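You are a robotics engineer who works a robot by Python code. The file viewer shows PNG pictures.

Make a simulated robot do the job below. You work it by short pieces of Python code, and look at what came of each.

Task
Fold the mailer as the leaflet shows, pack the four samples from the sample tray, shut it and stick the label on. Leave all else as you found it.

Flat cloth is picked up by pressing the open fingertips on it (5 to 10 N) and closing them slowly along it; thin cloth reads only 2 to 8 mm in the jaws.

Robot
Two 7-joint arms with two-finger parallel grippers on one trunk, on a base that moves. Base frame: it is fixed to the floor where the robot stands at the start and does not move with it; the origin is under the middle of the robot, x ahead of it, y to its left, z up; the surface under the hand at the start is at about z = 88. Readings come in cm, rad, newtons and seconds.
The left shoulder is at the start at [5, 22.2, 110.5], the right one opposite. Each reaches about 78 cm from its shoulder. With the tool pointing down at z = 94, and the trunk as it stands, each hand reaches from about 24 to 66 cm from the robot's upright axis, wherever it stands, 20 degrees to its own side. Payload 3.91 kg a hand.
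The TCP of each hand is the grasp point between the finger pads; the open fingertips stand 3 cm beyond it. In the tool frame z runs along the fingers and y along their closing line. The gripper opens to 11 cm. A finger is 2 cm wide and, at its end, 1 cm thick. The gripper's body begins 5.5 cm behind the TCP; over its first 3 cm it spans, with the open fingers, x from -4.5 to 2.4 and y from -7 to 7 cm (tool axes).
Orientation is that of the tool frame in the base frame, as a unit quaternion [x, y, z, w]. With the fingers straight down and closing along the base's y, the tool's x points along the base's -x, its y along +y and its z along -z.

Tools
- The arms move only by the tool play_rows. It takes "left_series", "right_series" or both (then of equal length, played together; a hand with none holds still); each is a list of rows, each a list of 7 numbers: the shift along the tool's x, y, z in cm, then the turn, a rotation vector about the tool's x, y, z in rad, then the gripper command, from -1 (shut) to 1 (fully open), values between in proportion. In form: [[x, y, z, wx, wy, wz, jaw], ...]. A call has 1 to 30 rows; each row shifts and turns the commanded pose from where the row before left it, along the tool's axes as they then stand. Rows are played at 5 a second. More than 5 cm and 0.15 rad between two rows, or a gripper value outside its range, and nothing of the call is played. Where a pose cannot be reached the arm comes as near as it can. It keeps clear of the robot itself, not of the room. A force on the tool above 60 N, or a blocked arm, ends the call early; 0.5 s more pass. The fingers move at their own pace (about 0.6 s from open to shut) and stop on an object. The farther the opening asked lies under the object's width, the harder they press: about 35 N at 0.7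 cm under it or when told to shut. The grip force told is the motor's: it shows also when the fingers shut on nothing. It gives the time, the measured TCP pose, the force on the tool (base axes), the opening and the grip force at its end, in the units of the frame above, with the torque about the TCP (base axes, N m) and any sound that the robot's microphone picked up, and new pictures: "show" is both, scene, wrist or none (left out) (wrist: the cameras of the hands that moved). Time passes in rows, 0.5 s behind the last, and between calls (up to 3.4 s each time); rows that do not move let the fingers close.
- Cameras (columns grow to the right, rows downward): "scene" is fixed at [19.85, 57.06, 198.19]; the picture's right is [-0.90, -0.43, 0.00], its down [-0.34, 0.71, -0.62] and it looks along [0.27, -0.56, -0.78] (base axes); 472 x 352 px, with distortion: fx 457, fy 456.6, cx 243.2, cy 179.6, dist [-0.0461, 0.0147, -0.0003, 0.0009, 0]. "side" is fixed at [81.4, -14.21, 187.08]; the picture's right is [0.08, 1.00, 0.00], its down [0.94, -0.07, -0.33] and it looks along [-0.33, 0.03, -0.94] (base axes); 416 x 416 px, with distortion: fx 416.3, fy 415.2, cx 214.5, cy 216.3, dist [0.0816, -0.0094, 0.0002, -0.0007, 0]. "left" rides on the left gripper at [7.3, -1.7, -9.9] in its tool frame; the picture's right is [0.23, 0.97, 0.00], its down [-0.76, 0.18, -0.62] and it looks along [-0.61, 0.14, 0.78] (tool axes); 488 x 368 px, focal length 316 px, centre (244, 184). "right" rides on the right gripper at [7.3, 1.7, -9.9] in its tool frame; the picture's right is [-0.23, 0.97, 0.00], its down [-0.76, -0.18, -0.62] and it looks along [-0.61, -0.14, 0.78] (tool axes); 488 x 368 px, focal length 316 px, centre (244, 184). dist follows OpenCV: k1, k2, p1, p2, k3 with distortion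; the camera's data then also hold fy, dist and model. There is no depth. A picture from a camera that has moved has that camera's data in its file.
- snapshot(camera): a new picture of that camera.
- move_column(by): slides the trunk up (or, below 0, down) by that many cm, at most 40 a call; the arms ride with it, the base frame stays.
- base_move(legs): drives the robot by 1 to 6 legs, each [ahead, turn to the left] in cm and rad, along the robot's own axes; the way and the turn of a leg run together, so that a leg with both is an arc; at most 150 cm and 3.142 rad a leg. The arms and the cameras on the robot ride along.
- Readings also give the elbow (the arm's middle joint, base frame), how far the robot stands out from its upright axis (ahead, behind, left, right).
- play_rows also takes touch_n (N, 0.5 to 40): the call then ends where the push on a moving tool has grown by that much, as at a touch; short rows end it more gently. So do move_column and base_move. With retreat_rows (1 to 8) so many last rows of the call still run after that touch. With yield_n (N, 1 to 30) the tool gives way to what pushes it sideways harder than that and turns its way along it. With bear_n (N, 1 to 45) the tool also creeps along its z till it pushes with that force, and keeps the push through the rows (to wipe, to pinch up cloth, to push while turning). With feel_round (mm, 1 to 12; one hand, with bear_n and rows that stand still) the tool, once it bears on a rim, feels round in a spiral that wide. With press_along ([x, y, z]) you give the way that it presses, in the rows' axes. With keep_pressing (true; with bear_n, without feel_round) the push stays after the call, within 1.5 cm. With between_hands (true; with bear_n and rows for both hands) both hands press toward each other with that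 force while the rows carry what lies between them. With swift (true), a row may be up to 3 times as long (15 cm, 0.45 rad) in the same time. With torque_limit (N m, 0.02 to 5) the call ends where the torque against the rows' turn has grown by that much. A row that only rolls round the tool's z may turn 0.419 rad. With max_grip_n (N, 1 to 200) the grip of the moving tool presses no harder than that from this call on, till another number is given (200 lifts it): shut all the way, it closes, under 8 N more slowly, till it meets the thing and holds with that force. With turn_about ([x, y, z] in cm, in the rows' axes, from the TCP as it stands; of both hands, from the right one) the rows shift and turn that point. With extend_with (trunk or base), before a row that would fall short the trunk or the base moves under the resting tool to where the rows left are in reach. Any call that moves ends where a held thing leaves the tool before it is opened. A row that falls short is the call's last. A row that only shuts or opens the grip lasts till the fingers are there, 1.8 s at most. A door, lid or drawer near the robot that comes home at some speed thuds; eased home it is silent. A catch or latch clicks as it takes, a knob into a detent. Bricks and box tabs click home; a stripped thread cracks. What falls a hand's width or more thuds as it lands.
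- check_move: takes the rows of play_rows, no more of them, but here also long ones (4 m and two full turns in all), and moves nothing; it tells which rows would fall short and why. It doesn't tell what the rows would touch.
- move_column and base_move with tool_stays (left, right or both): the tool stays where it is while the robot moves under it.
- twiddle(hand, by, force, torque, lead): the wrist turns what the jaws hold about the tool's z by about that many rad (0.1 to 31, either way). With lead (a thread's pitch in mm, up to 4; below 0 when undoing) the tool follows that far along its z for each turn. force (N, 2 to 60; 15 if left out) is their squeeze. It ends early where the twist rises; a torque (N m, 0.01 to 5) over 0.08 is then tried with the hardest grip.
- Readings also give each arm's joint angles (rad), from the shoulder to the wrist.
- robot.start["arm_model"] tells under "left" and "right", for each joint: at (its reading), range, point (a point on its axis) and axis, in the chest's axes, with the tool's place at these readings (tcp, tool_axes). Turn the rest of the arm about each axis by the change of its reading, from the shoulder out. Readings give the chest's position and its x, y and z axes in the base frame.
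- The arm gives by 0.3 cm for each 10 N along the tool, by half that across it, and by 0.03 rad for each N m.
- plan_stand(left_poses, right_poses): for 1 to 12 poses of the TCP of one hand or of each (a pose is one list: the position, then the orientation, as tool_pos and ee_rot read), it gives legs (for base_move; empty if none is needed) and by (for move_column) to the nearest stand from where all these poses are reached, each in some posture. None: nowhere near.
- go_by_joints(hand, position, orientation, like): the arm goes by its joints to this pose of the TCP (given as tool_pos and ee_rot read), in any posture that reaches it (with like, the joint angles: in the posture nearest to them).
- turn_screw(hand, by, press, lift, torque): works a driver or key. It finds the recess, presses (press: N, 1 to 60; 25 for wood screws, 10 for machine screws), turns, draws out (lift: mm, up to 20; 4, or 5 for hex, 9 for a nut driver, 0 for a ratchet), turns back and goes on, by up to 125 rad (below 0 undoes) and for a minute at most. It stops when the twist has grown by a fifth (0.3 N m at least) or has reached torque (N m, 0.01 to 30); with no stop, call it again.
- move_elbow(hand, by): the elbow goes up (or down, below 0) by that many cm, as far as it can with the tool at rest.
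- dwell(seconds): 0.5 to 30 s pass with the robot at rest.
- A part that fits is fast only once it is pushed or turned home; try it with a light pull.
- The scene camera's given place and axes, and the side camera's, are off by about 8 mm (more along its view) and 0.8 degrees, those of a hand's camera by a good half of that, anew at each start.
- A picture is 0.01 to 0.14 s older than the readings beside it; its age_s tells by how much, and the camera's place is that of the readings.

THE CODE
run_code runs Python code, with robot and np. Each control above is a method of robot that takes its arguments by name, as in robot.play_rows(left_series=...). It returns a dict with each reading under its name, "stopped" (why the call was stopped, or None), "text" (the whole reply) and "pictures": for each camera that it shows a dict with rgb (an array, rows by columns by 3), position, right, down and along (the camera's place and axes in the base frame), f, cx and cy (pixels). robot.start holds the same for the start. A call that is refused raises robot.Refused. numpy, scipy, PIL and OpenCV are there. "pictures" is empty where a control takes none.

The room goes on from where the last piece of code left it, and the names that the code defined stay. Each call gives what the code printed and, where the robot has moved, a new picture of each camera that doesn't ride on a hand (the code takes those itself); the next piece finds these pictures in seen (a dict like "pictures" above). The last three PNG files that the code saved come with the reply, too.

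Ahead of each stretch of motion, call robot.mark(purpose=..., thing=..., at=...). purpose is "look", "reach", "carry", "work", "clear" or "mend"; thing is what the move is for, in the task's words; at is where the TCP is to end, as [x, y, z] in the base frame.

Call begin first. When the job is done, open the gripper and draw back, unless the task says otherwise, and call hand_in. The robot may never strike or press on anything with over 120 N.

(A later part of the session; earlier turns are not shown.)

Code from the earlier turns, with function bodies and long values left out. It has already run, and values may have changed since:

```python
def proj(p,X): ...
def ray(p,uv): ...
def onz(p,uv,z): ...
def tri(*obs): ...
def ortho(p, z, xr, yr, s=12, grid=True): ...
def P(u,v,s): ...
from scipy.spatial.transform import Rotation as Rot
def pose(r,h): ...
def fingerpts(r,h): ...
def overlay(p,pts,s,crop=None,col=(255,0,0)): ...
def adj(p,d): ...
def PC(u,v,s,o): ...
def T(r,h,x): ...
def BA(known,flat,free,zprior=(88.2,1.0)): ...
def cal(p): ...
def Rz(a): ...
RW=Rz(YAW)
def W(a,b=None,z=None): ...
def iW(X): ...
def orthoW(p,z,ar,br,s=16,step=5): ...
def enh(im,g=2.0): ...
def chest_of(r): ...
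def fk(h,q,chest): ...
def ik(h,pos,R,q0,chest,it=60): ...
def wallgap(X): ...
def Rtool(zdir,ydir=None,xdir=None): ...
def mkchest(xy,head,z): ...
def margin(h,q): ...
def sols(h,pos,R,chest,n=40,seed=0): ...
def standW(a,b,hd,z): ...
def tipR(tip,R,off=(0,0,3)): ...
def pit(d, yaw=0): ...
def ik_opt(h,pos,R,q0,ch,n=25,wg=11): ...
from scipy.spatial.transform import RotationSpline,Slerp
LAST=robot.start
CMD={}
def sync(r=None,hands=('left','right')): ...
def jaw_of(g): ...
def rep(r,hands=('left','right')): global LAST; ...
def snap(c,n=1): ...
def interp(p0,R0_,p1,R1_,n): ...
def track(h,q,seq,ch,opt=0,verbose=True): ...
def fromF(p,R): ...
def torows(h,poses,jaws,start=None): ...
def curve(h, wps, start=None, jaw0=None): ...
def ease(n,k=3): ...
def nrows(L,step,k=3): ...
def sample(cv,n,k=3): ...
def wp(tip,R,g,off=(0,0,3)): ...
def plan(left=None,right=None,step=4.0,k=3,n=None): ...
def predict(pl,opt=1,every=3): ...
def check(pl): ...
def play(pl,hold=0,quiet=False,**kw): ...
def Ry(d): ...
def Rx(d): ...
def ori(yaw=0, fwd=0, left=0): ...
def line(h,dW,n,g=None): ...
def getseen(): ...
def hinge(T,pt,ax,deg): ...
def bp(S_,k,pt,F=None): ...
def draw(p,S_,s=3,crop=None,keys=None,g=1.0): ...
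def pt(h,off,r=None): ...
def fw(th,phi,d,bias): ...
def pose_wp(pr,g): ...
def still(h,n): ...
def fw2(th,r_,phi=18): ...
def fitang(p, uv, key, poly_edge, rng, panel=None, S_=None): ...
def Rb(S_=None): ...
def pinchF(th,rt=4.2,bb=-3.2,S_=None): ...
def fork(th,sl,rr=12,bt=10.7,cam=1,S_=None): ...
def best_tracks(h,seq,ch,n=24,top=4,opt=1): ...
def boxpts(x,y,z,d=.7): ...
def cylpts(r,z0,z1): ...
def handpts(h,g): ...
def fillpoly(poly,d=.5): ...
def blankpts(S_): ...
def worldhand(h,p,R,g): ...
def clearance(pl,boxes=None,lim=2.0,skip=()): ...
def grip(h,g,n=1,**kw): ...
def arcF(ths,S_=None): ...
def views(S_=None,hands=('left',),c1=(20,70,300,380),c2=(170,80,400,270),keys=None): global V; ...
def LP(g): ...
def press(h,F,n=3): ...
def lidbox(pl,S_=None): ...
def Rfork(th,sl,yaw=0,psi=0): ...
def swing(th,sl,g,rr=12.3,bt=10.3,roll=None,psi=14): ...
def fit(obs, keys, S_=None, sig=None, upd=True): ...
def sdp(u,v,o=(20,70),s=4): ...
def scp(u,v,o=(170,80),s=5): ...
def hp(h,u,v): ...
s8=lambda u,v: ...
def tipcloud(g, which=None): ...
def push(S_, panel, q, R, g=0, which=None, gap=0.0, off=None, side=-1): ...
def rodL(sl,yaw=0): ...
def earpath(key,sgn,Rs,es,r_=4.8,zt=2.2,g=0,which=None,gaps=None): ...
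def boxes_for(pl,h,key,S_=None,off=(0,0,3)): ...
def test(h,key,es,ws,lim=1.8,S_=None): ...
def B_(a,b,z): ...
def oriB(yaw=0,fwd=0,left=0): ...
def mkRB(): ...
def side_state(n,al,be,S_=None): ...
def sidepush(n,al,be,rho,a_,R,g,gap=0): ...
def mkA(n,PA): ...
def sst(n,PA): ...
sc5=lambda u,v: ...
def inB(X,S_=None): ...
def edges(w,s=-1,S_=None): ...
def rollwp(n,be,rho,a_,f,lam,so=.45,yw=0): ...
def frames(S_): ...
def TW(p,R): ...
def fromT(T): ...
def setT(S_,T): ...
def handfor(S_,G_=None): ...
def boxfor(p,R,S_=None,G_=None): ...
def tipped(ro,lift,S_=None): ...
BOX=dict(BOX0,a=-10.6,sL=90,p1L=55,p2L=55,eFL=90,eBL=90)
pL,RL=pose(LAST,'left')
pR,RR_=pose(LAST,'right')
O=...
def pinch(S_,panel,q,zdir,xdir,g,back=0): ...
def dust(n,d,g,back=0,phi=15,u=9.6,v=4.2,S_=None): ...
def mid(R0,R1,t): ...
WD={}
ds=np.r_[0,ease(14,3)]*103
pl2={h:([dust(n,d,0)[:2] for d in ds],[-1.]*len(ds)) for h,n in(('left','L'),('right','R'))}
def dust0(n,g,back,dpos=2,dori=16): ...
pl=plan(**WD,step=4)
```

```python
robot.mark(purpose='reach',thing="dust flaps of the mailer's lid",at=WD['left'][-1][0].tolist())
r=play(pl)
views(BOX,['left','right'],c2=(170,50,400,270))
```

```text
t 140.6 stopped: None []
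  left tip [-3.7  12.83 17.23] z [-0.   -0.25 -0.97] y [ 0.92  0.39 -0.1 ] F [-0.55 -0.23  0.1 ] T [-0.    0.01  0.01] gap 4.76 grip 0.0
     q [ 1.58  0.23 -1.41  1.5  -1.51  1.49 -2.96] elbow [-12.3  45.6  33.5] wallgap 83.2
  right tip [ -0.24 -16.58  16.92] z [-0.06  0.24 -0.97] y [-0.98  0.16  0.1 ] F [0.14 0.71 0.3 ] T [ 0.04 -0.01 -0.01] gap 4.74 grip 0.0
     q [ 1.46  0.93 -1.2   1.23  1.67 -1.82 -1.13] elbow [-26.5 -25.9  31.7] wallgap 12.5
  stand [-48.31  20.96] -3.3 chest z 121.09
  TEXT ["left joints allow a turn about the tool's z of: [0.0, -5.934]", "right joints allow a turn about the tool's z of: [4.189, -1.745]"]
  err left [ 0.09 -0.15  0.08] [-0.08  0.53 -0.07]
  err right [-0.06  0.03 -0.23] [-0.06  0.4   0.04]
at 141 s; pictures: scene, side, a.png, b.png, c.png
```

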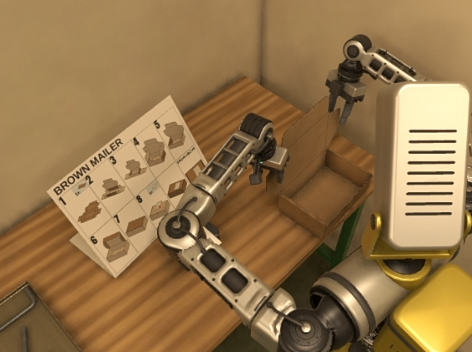

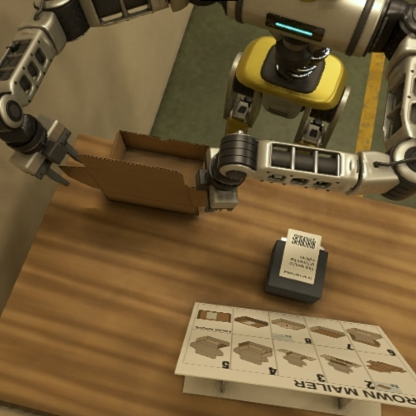

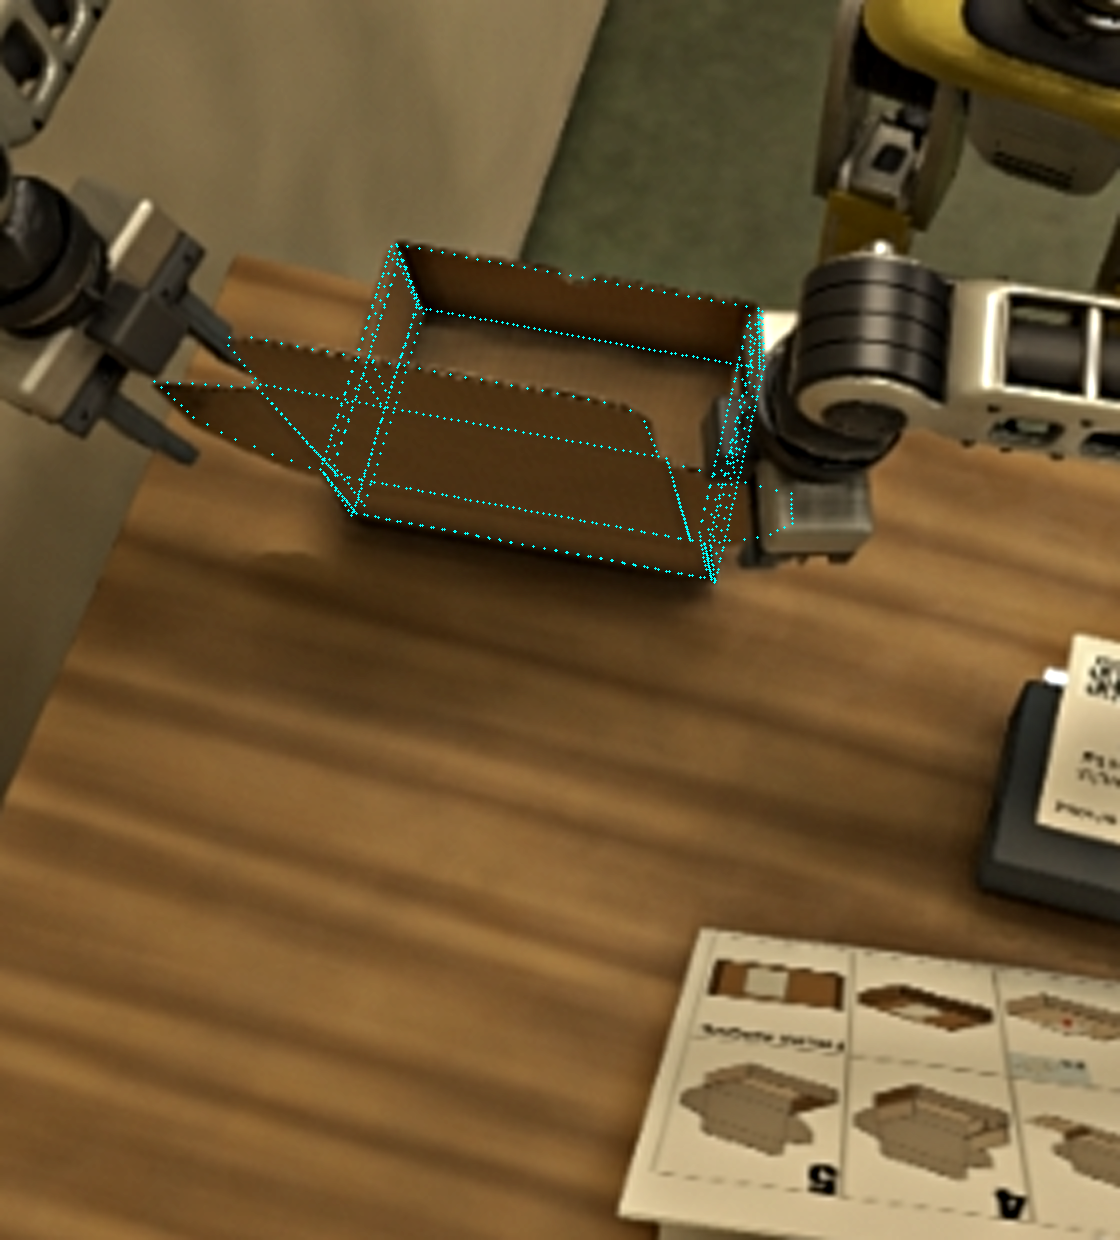

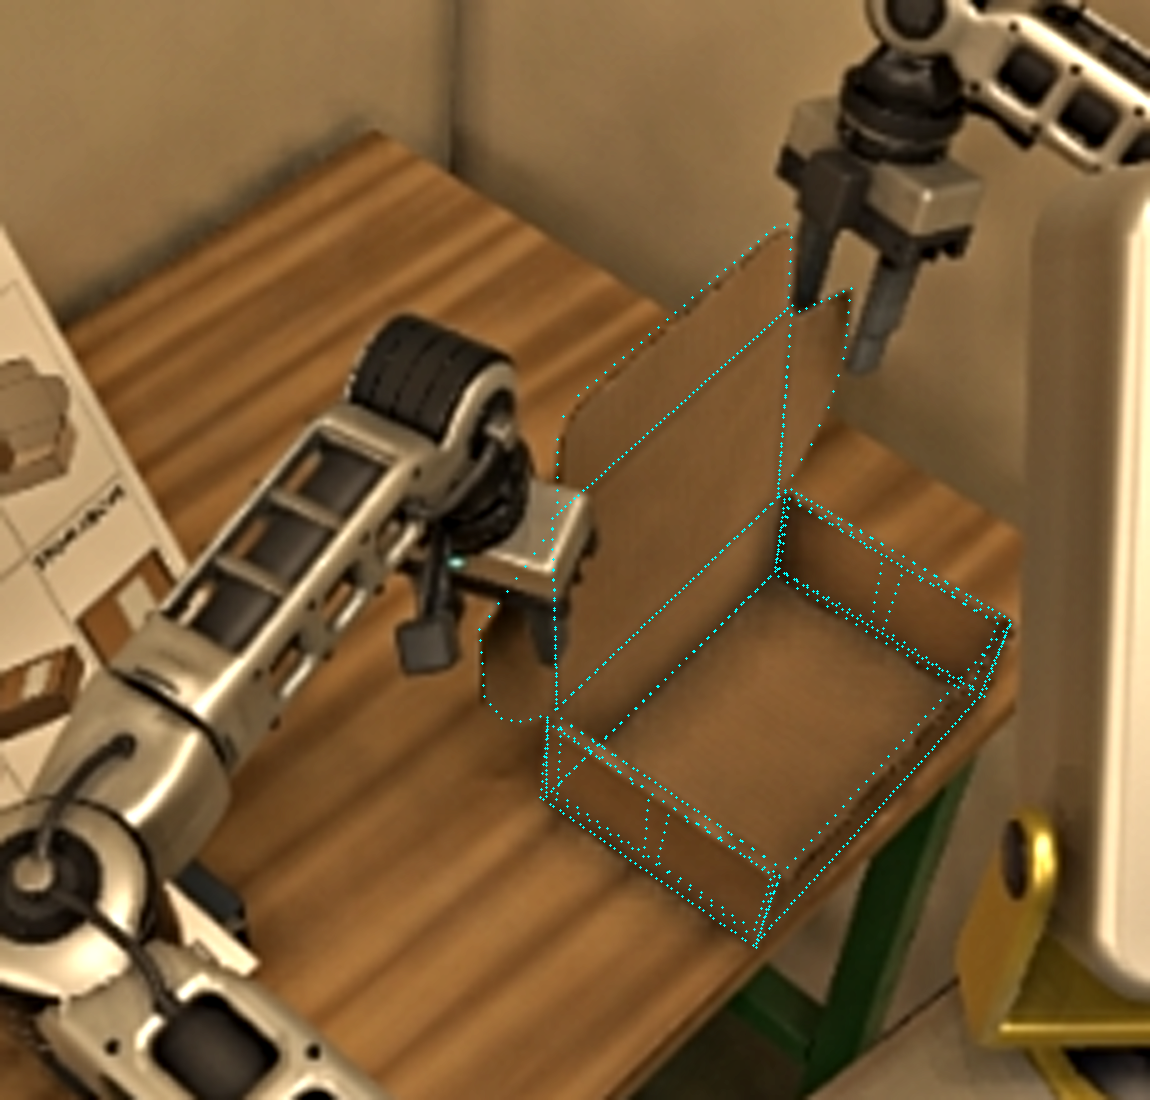

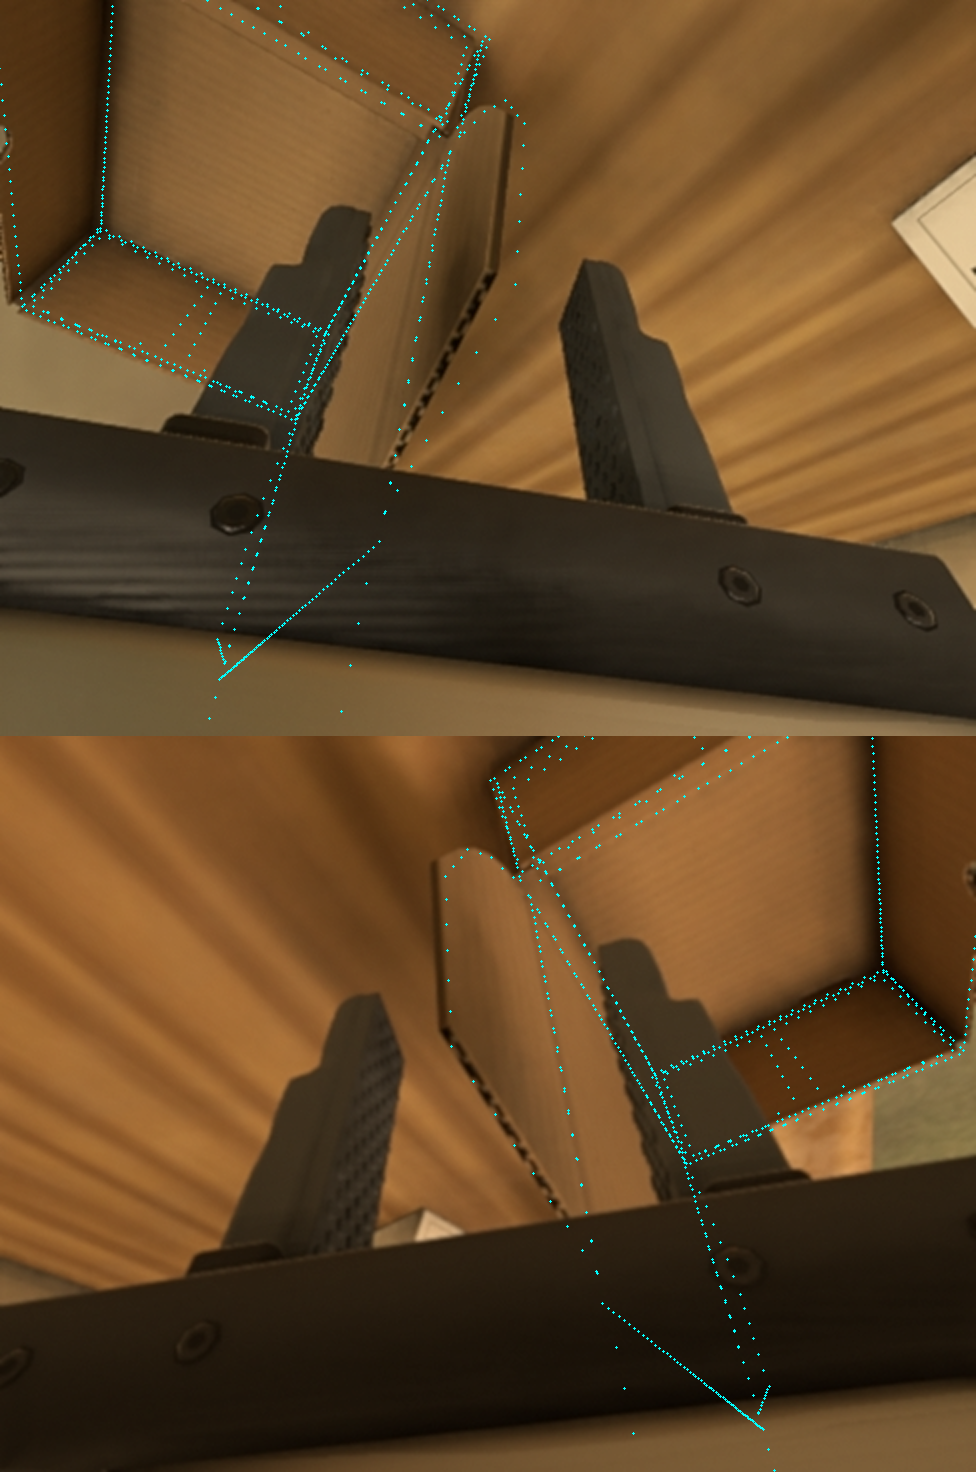

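```python
ds=np.r_[16,17,19,19+84*ease(13,3),103-36*ease(7,2)]
gs=[3,1.2]+[0]*18+[1.5,3.2,4.5]
pl={}
for h,n in(('left','L'),('right','R')):
    ws=[dust0(n,3,0,8,16),dust0(n,1.2,0,14,17)]+[dust(n,d,0) for d in ds[2:]]
    pl[h]=([w[:2] for w in ws],[jaw_of(g) for g in gs])
print(len(ds),len(gs),np.abs(np.diff(ds)).max())
check(pl)
```

```text
23 23 7.696335078534041
 pred left 23 rows [ 1.89  0.05 -1.72  1.57 -1.41  1.36 -1.85] e 0.000 margin 0.07 wallgap 44 elbow [-13.  40.  42.] wrist [-11.  12.  39.]
 pred right 23 rows [ 1.81  1.17 -1.67  1.73  1.72 -1.5  -0.01] e 0.000 margin 0.21 wallgap 10 elbow [-33. -29.  36.] wrist [ -7. -17.  39.]
every row is in reach
at 141 s; pictures: scene, side
```

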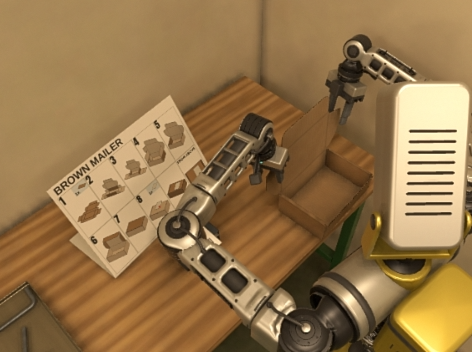

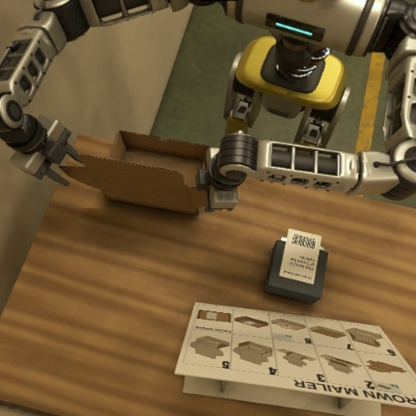

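```python
robot.mark(purpose='work',thing="dust flaps of the mailer's lid",at=pl['left'][0][-1][0].tolist())
r=play(pl)
BOX.update(dL=60,dR=60)
views(BOX,['left','right'],c2=(170,50,400,270))
```

```text
t 145.7 stopped: None []
  left tip [-7.28 10.1  17.8 ] z [ 0.15 -0.09 -0.99] y [ 0.28  0.96 -0.05] F [-0.11 -0.26  0.1 ] T [-0.01 -0.03 -0.01] gap 4.47 grip 0.0
     q [ 1.68  0.06 -1.49  1.57 -1.61  1.57 -1.85] elbow [-12.4  40.6  36.5] wallgap 78.1
  right tip [ -4.33 -14.48  17.28] z [ 0.13  0.12 -0.98] y [-0.5   0.86  0.04] F [-0.59 -0.14  0.6 ] T [-0.04  0.    0.01] gap 4.48 grip 0.1
     q [ 1.39  1.15 -1.16  1.74  1.58 -1.66 -0.01] elbow [-32.5 -29.   31.9] wallgap 9.8
  stand [-48.31  20.96] -3.3 chest z 121.33
  TEXT ["left joints allow a turn about the tool's z of: [1.047, -4.887]", "right joints allow a turn about the tool's z of: [2.967, -2.967]"]
  err left [-0.04  0.14  0.29] [-0.3   0.39 -0.31]
  err right [-0.09  0.03 -0.24] [0.14 0.12 0.25]
at 146 s; pictures: scene, side, a.png, b.png, c.png
```

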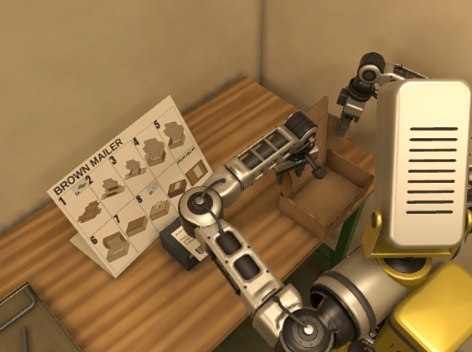

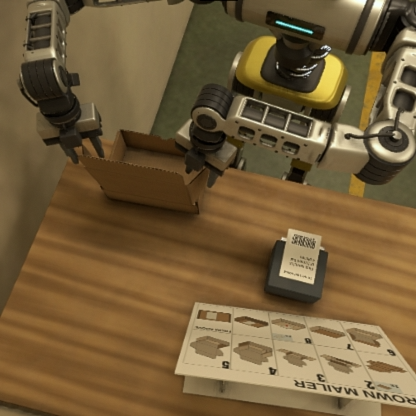

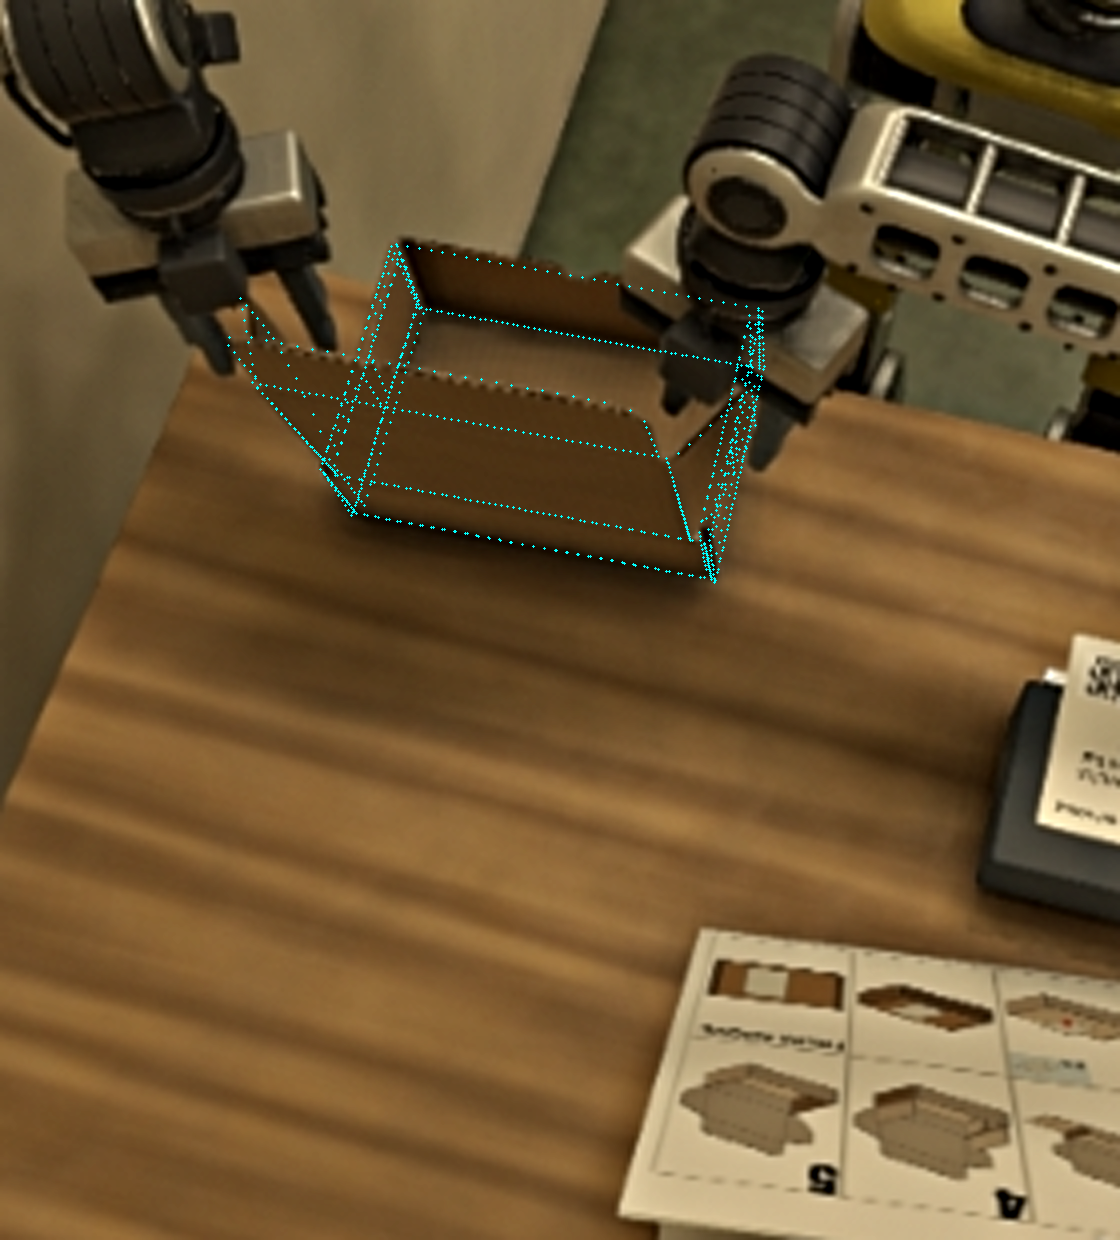

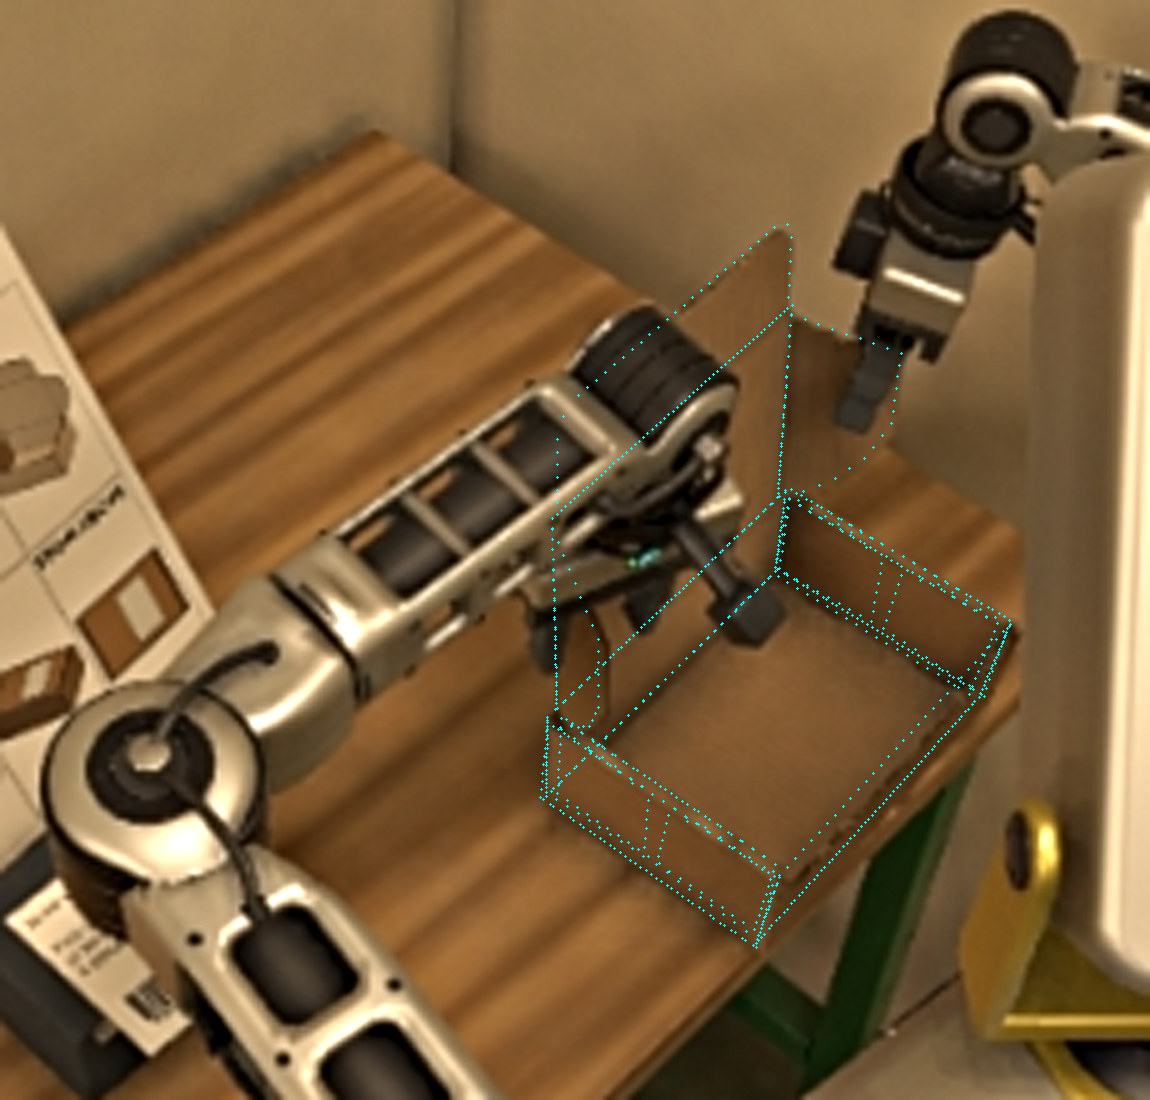

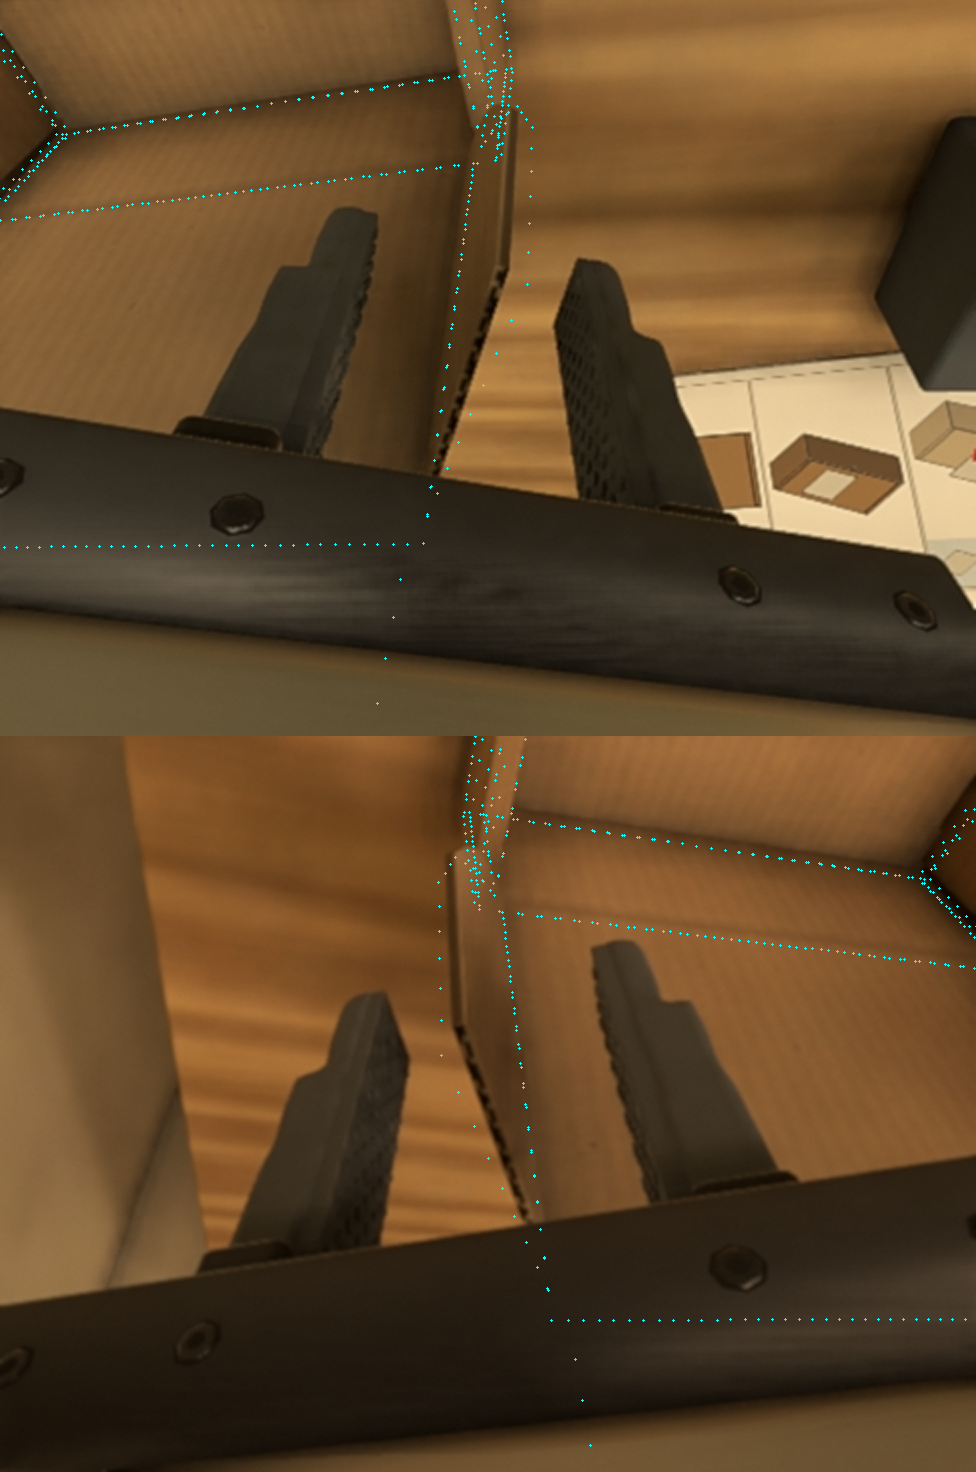

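```python
BOX.update(dL=64,dR=64)
def tuck(T,g,back=0,phi=40,sx=1,v=3.4,b=5.5,S_=None):
    c,sn=np.cos(np.radians(phi)),np.sin(np.radians(phi))
    return pinch(dict(S_ or BOX,T=T),'T',(29.9+v,b),(-c,-sn),(-sn*sx,c*sx),g,back)
ch=chest_of(LAST)
def sim(h,ws,q=None,ch=None,n=6,opt=1,v=True):
    ch=ch or chest_of(LAST);q=np.array(LAST[h+'_joint angles']) if q is None else q.copy();p,R,_,_=fk(h,q,ch);mm=9;ee=0;out=[]
    for w in ws:
        k=max(n,int(max(np.linalg.norm(w[0]-p)/3,Rot.from_matrix(R.T@w[1]).magnitude()/.15)))
        for pp,RR in interp(p,R,w[0],w[1],k):
            q,e=ik_opt(h,pp,RR,q,ch,opt,wg=-50);mm=min(mm,margin(h,q));ee=max(ee,e)
        p,R=pp,RR;out.append(q)
        if v: Pj=fk(h,q,ch)[2];print('    ',q,'e %.3f m %.2f'%(e,margin(h,q)),'elb',iW(Pj[3]).round(0),'wr',iW(Pj[5]).round(0))
    return out,mm,ee
for sx in(1,-1):
  for phi in(20,40,55):
    ws=[tuck(T,0,0,phi,sx) for T in(0,35,70,103)]
    qs,mm,ee=sim('left',ws,v=False);print(sx,phi,'turn %.0f'%np.degrees(Rot.from_matrix(CMD['left'][1].T@ws[0][1]).magnitude()),'m %.2f e %.3f'%(mm,ee),qs[0],qs[-1],iW(fk('left',qs[-1],ch)[2][3]).round(0))
```

```text
1 20 turn 67 m 0.03 e 0.456 [ 1.52  0.09 -1.09  1.24 -1.62  1.63 -2.97] [ 1.88 -0.37 -2.16  1.84 -2.83  1.87 -2.44] [-16.  29.  40.]
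1 40 turn 71 m 0.03 e 0.461 [ 1.38  0.3  -1.04  1.52 -1.69  1.29 -2.97] [ 2.19 -0.37 -2.28  2.03 -2.83  1.56 -2.19] [-20.  29.  48.]
1 55 turn 77 m 0.03 e 0.327 [ 1.56  0.44 -1.4   1.68 -1.61  0.76 -2.97] [ 2.22 -0.37 -2.25  2.07 -2.83  1.52 -2.21] [-20.  29.  49.]
-1 20 turn 116 m 0.03 e 0.069 [ 1.89 -0.08 -1.62  1.   -1.06  1.38 -0.3 ] [ 1.88 -0.37 -2.16  1.84 -2.83  1.87  0.7 ] [-16.  29.  40.]
-1 40 turn 121 m 0.03 e 0.135 [ 1.75  0.19 -1.51  1.36 -1.19  1.03 -0.21] [ 2.19 -0.37 -2.28  2.03 -2.83  1.56  0.95] [-20.  29.  48.]
-1 55 turn 126 m 0.03 e 0.165 [ 1.58  0.32 -1.41  1.55 -1.3   0.8  -0.21] [-0.04 -0.36 -0.59  2.03 -2.83  0.64 -2.24] [-42.  31.   6.]
at 146 s; pictures: none, as the robot has not moved
```

```python
TS=[(0,-2.4),(35,-11),(70,-20),(103,-28),(66,-3)]
for sx in(1,-1):
  for phi in(0,20,40,55,70):
   for T0 in ((0,) if sx<0 else (0,)):
    ws=[tuck(T,0,0,phi,sx,S_=dict(BOX,L=L_)) for T,L_ in TS]
    qs,mm,ee=sim('left',ws,v=False);print(sx,phi,'turn %.0f'%np.degrees(Rot.from_matrix(CMD['left'][1].T@ws[0][1]).magnitude()),'m %.2f e %.3f'%(mm,ee),qs[0],qs[-2],qs[-1],iW(fk('left',qs[-1],ch)[2][3]).round(0))
```

```text
1 0 turn 68 m 0.03 e 0.534 [ 1.7  -0.07 -1.36  0.97 -1.34  1.81 -2.97] [ 1.77 -0.37 -1.9   1.42 -2.46  1.75 -2.69] [ 1.89 -0.37 -1.73  1.51 -2.18  1.8  -2.71] [-17.  28.  42.]
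1 20 turn 67 m 0.03 e 0.468 [ 1.52  0.09 -1.09  1.24 -1.62  1.63 -2.97] [ 1.96 -0.21 -2.06  1.75 -2.55  1.4  -2.46] [ 2.1  -0.19 -1.88  1.84 -2.23  1.37 -2.49] [-17.  34.  47.]
1 40 turn 71 m 0.03 e 0.462 [ 1.38  0.3  -1.04  1.51 -1.69  1.29 -2.97] [ 2.37 -0.37 -2.47  1.9  -2.83  0.97 -1.73] [ 2.34 -0.12 -2.17  2.04 -2.61  0.92 -2.04] [-20.  36.  53.]
1 55 turn 77 m 0.03 e 0.300 [ 1.79  0.44 -1.69  1.69 -1.42  0.55 -2.97] [ 1.63  0.32 -1.74  1.88 -2.83  0.73 -2.97] [ 1.46  0.32 -1.55  2.07 -2.83  0.95 -2.97] [-13.  48.  30.]
1 70 turn 85 m 0.03 e 0.273 [ 1.71  0.49 -1.73  1.77 -1.55  0.21 -2.97] [ 1.65  0.4  -1.79  1.78 -2.83  0.28 -2.97] [ 1.48  0.44 -1.61  2.   -2.83  0.49 -2.97] [-14.  52.  31.]
-1 0 turn 114 m 0.03 e 0.060 [ 1.93 -0.37 -1.71  0.54 -1.08  1.73 -0.43] [ 1.77 -0.37 -1.9   1.42 -2.46  1.75  0.45] [ 1.89 -0.37 -1.73  1.51 -2.18  1.8   0.44] [-17.  28.  42.]
-1 20 turn 116 m 0.22 e 0.000 [ 1.89 -0.08 -1.62  0.99 -1.06  1.38 -0.3 ] [ 1.92 -0.18 -2.02  1.75 -2.58  1.43  0.64] [ 2.02 -0.16 -1.83  1.84 -2.29  1.45  0.59] [-16.  34.  45.]
-1 40 turn 121 m 0.03 e 0.026 [ 1.75  0.19 -1.5   1.36 -1.19  1.03 -0.21] [ 2.37 -0.37 -2.47  1.9  -2.83  0.97  1.41] [ 2.34 -0.12 -2.17  2.04 -2.61  0.92  1.1 ] [-20.  36.  53.]
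-1 55 turn 126 m 0.03 e 0.084 [ 1.58  0.32 -1.41  1.55 -1.3   0.8  -0.21] [ 0.42 -0.1  -0.62  1.9  -2.83  0.91 -1.37] [ 1.14  0.27 -1.27  2.07 -2.83  1.04 -0.18] [-15.  47.  22.]
-1 70 turn 132 m 0.33 e 0.000 [ 1.44  0.42 -1.4   1.66 -1.28  0.51 -0.32] [ 0.9   0.35 -1.09  1.8  -2.52  0.44 -0.93] [ 0.74  0.22 -0.89  2.01 -2.53  0.81 -0.86] [-21.  46.  12.]
at 146 s; pictures: none, as the robot has not moved
```

```python
def longcheck(**hs):
    kw={}
    for h,ws in hs.items():
        p,R=CMD[h];rows=[]
        for w in ws:
            rows.append([*(R.T@(w[0]-p)),*Rot.from_matrix(R.T@w[1]).as_rotvec(),float(w[2])]);p,R=w[0],w[1]
        kw[h+'_series']=np.round(rows,5).tolist()
    print('  robot:',robot.check_move(**kw)['text'])
def tuckR(T,g,back=0,phi=20,sx=1,v=3.4,b=-3,S_=None):
    c,sn=np.cos(np.radians(phi)),np.sin(np.radians(phi))
    return pinch(dict(S_ or BOX,T=T),'T',(29.9+v,b),(-c,sn),(-sn*sx,-c*sx),g,back)
for phi in(10,25,40):
    ws=[tuckR(T,0,0,phi,1,S_=dict(BOX,L=L_)) for T,L_ in TS]
    print('right',phi,'turn %.0f'%np.degrees(Rot.from_matrix(CMD['right'][1].T@ws[0][1]).magnitude()));qs,mm,ee=sim('right',ws);print(mm,ee);longcheck(right=ws)
for phi in(20,28,70):
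    ws=[tuck(T,0,0,phi,-1,S_=dict(BOX,L=L_)) for T,L_ in TS];print('left',phi);longcheck(left=ws)
```

```text
right 10 turn 67
     [ 1.78  0.71 -1.43  1.3   1.86 -1.89 -1.06] e 0.000 m 0.12 elb [-22. -21.  39.] wr [ 2. -8. 47.]
     [ 1.9   1.   -1.59  1.77  1.74 -1.39 -0.99] e 0.000 m 0.62 elb [-29. -27.  39.] wr [-7. -9. 46.]
     [ 1.54  1.24 -1.35  2.13  1.26 -1.01 -0.85] e 0.000 m 0.39 elb [-35. -30.  33.] wr [-14. -10.  39.]
     [ 0.97  1.34 -1.12  2.26  0.36 -0.6  -0.4 ] e 0.000 m 0.25 elb [-39. -31.  29.] wr [-18. -11.  28.]
     [ 0.93  1.47 -0.83  2.41  0.96 -0.81 -0.7 ] e 0.000 m 0.10 elb [-42. -31.  32.] wr [-22. -11.  35.]
0.1014560221754186 5.895352590222129e-06
  robot: every row is in reach
right 25 turn 68
     [ 1.7   0.78 -1.36  1.24  2.02 -1.83 -1.13] e 0.000 m 0.18 elb [-24. -23.  37.] wr [  2. -14.  46.]
     [ 1.72  1.07 -1.42  1.67  1.93 -1.34 -1.2 ] e 0.000 m 0.66 elb [-30. -28.  36.] wr [ -6. -15.  44.]
     [ 1.32  1.29 -1.15  1.99  1.65 -0.87 -1.28] e 0.000 m 0.53 elb [-36. -30.  32.] wr [-12. -15.  37.]
     [ 0.83  1.38 -0.96  2.1   1.24 -0.25 -1.27] e 0.000 m 0.42 elb [-40. -31.  29.] wr [-16. -16.  28.]
     [ 0.68  1.56 -0.64  2.25  1.58 -0.51 -1.31] e 0.000 m 0.26 elb [-44. -32.  33.] wr [-20. -16.  34.]
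0.1797794768625225 0.00013468556564441518
  robot: every row is in reach
right 40 turn 71
     [ 1.63  0.84 -1.33  1.17  2.22 -1.76 -1.22] e 0.000 m 0.25 elb [-25. -24.  35.] wr [  3. -19.  43.]
     [ 1.49  1.08 -1.2   1.54  2.12 -1.36 -1.41] e 0.000 m 0.64 elb [-31. -28.  33.] wr [ -4. -19.  41.]
     [ 1.05  1.23 -0.87  1.8   2.03 -0.95 -1.7 ] e 0.000 m 0.72 elb [-36. -30.  29.] wr [-10. -20.  35.]
     [ 0.47  1.19 -0.46  1.87  2.14 -0.59 -2.27] e 0.000 m 0.64 elb [-39. -29.  24.] wr [-12. -20.  27.]
     [ 0.24  1.39 -0.15  2.04  2.13 -0.71 -1.94] e 0.000 m 0.47 elb [-43. -31.  28.] wr [-17. -21.  33.]
0.24577986725978618 1.6724586545530442e-05
  robot: every row is in reach
left 20
  robot: every row is in reach
left 28
  robot: every row is in reach
left 70
  robot: every row is in reach
at 146 s; pictures: scene, side
```

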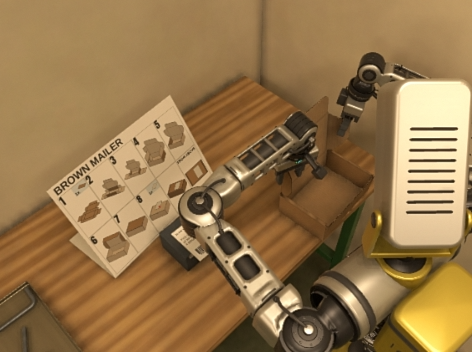

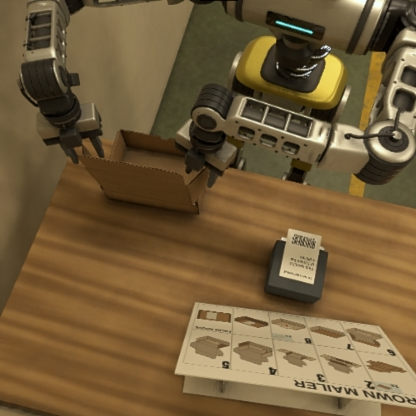

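```python
RLw=oriB(0,5,0);R0=CMD['left'][1]
wl=[wp(B_(.3,13.6,16.2),mid(R0,RLw,.3),4.2),wp(B_(-2.3,11.8,10.2),mid(R0,RLw,.92),3.8),wp(B_(-2.5,11.5,7.5),RLw,3.6),wp(B_(-2.5,11.5,2.6),RLw,3.0)]
w3=tuckR(0,4.2,0,35,b=-4);R0=CMD['right'][1]
wr=[wp(iW(dust('R',67,4.5,5.2)[0]+3*dust('R',67,4.5,5.2)[1][:,2]),mid(R0,w3[1],.12),4.5),wp(bp(BOX,'T',(33.6,-13.3,.5)),mid(R0,w3[1],.8),4.8),tuckR(0,4.6,0,35,b=-9,v=3.6),w3]
pl=plan(left=wl,right=wr,step=3.8);clearance(pl,lim=2.0);check(pl)
TS=[(0,-2.4),(35,-11),(70,-20),(103,-28),(66,-3)]
ws=[tuckR(T,0,0,35,b=-4,S_=dict(BOX,L=L_)) for T,L_ in TS]
clearance({'right':([w[:2] for w in ws],[-1]*5),'left':([wl[-1][:2]]*5,[-.85]*5)},[dict(BOX,T=T,L=L_) for T,L_ in TS],lim=2.5,skip=[('left','fingers')])
```

```text
clearance<2.0: {'left/fingers/dL': (1.7, 2), 'right/fingers/dR': (2.0, 0), 'left/body/dL': (1.9, 10), 'left/fingers/p1L': (1.1, 12), 'left/fingers/p2L': (1.1, 12), 'left/fingers/eFL': (1.5, 13), 'left/fingers/sL': (1.2, 12)}
 pred left 14 rows [ 1.49 -0.1  -1.78  1.59 -1.75  1.4  -1.24] e 0.000 margin 0.30 wallgap 47 elbow [-13.  36.  30.] wrist [-17.   8.  25.]
 pred right 14 rows [ 1.81  0.84 -1.61  1.16  2.29 -1.72 -1.28] e 0.000 margin 0.14 wallgap 10 elbow [-25. -24.  38.] wrist [  3. -18.  44.]
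every row is in reach
 clearance<2.5: {'left/body/dL': (2.2, 0), 'right/fingers/T': (0.0, 0)}
at 146 s; pictures: scene, side
```

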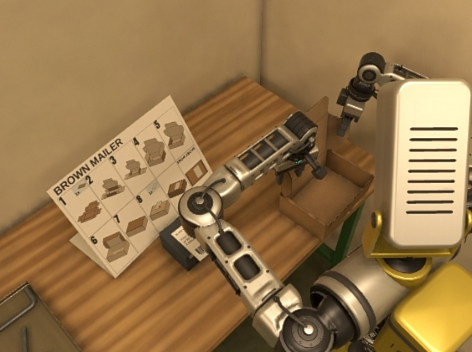

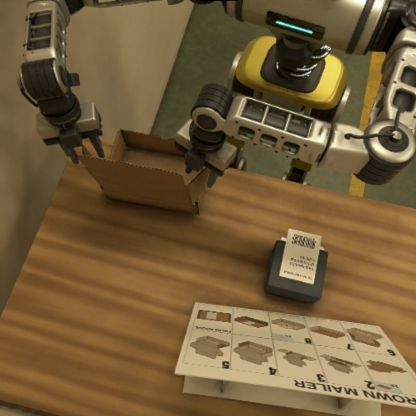

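```python
for h in pl: pl[h]=(list(pl[h][0])+[pl[h][0][-1]]*2,list(pl[h][1])+[-1.,-1.])
robot.mark(purpose='reach',thing="tuck flap of the mailer's lid",at=w3[0].tolist())
r=play(pl)
views(BOX,['left','right'],c2=(170,50,400,270))
```

```text
t 149.6 stopped: None []
  left tip [-14.62   8.22   2.82] z [ 0.08  0.01 -1.  ] y [-0.12  0.99  0.  ] F [-0.62  0.18  0.5 ] T [-0.07  0.02 -0.03] gap 0.84 grip 34.7
     q [ 1.41 -0.09 -1.74  1.58 -1.81  1.45 -1.26] elbow [-13.1  36.4  29.5] wallgap 74.0
  right tip [-0.71 -5.64 25.61] z [-0.15  0.56 -0.81] y [-0.99 -0.12  0.1 ] F [ 0.   0.  -0.1] T [ 0.   -0.01  0.04] gap 0.21 grip 34.6
     q [ 1.43  0.78 -0.96  1.18  1.93 -1.92 -1.15] elbow [-23.5 -22.6  32.1] wallgap 15.6
  stand [-48.31  20.96] -3.3 chest z 122.25
  TEXT ["left joints allow a turn about the tool's z of: [1.745, -4.538]", "right joints allow a turn about the tool's z of: [4.363, -1.745]"]
  err left [ 0.01 -0.01  0.22] [ 0.03  0.38 -0.3 ]
  err right [-0.12  0.03 -0.3 ] [-0.02  0.23  0.14]
at 150 s; pictures: scene, side, a.png, b.png, c.png
```

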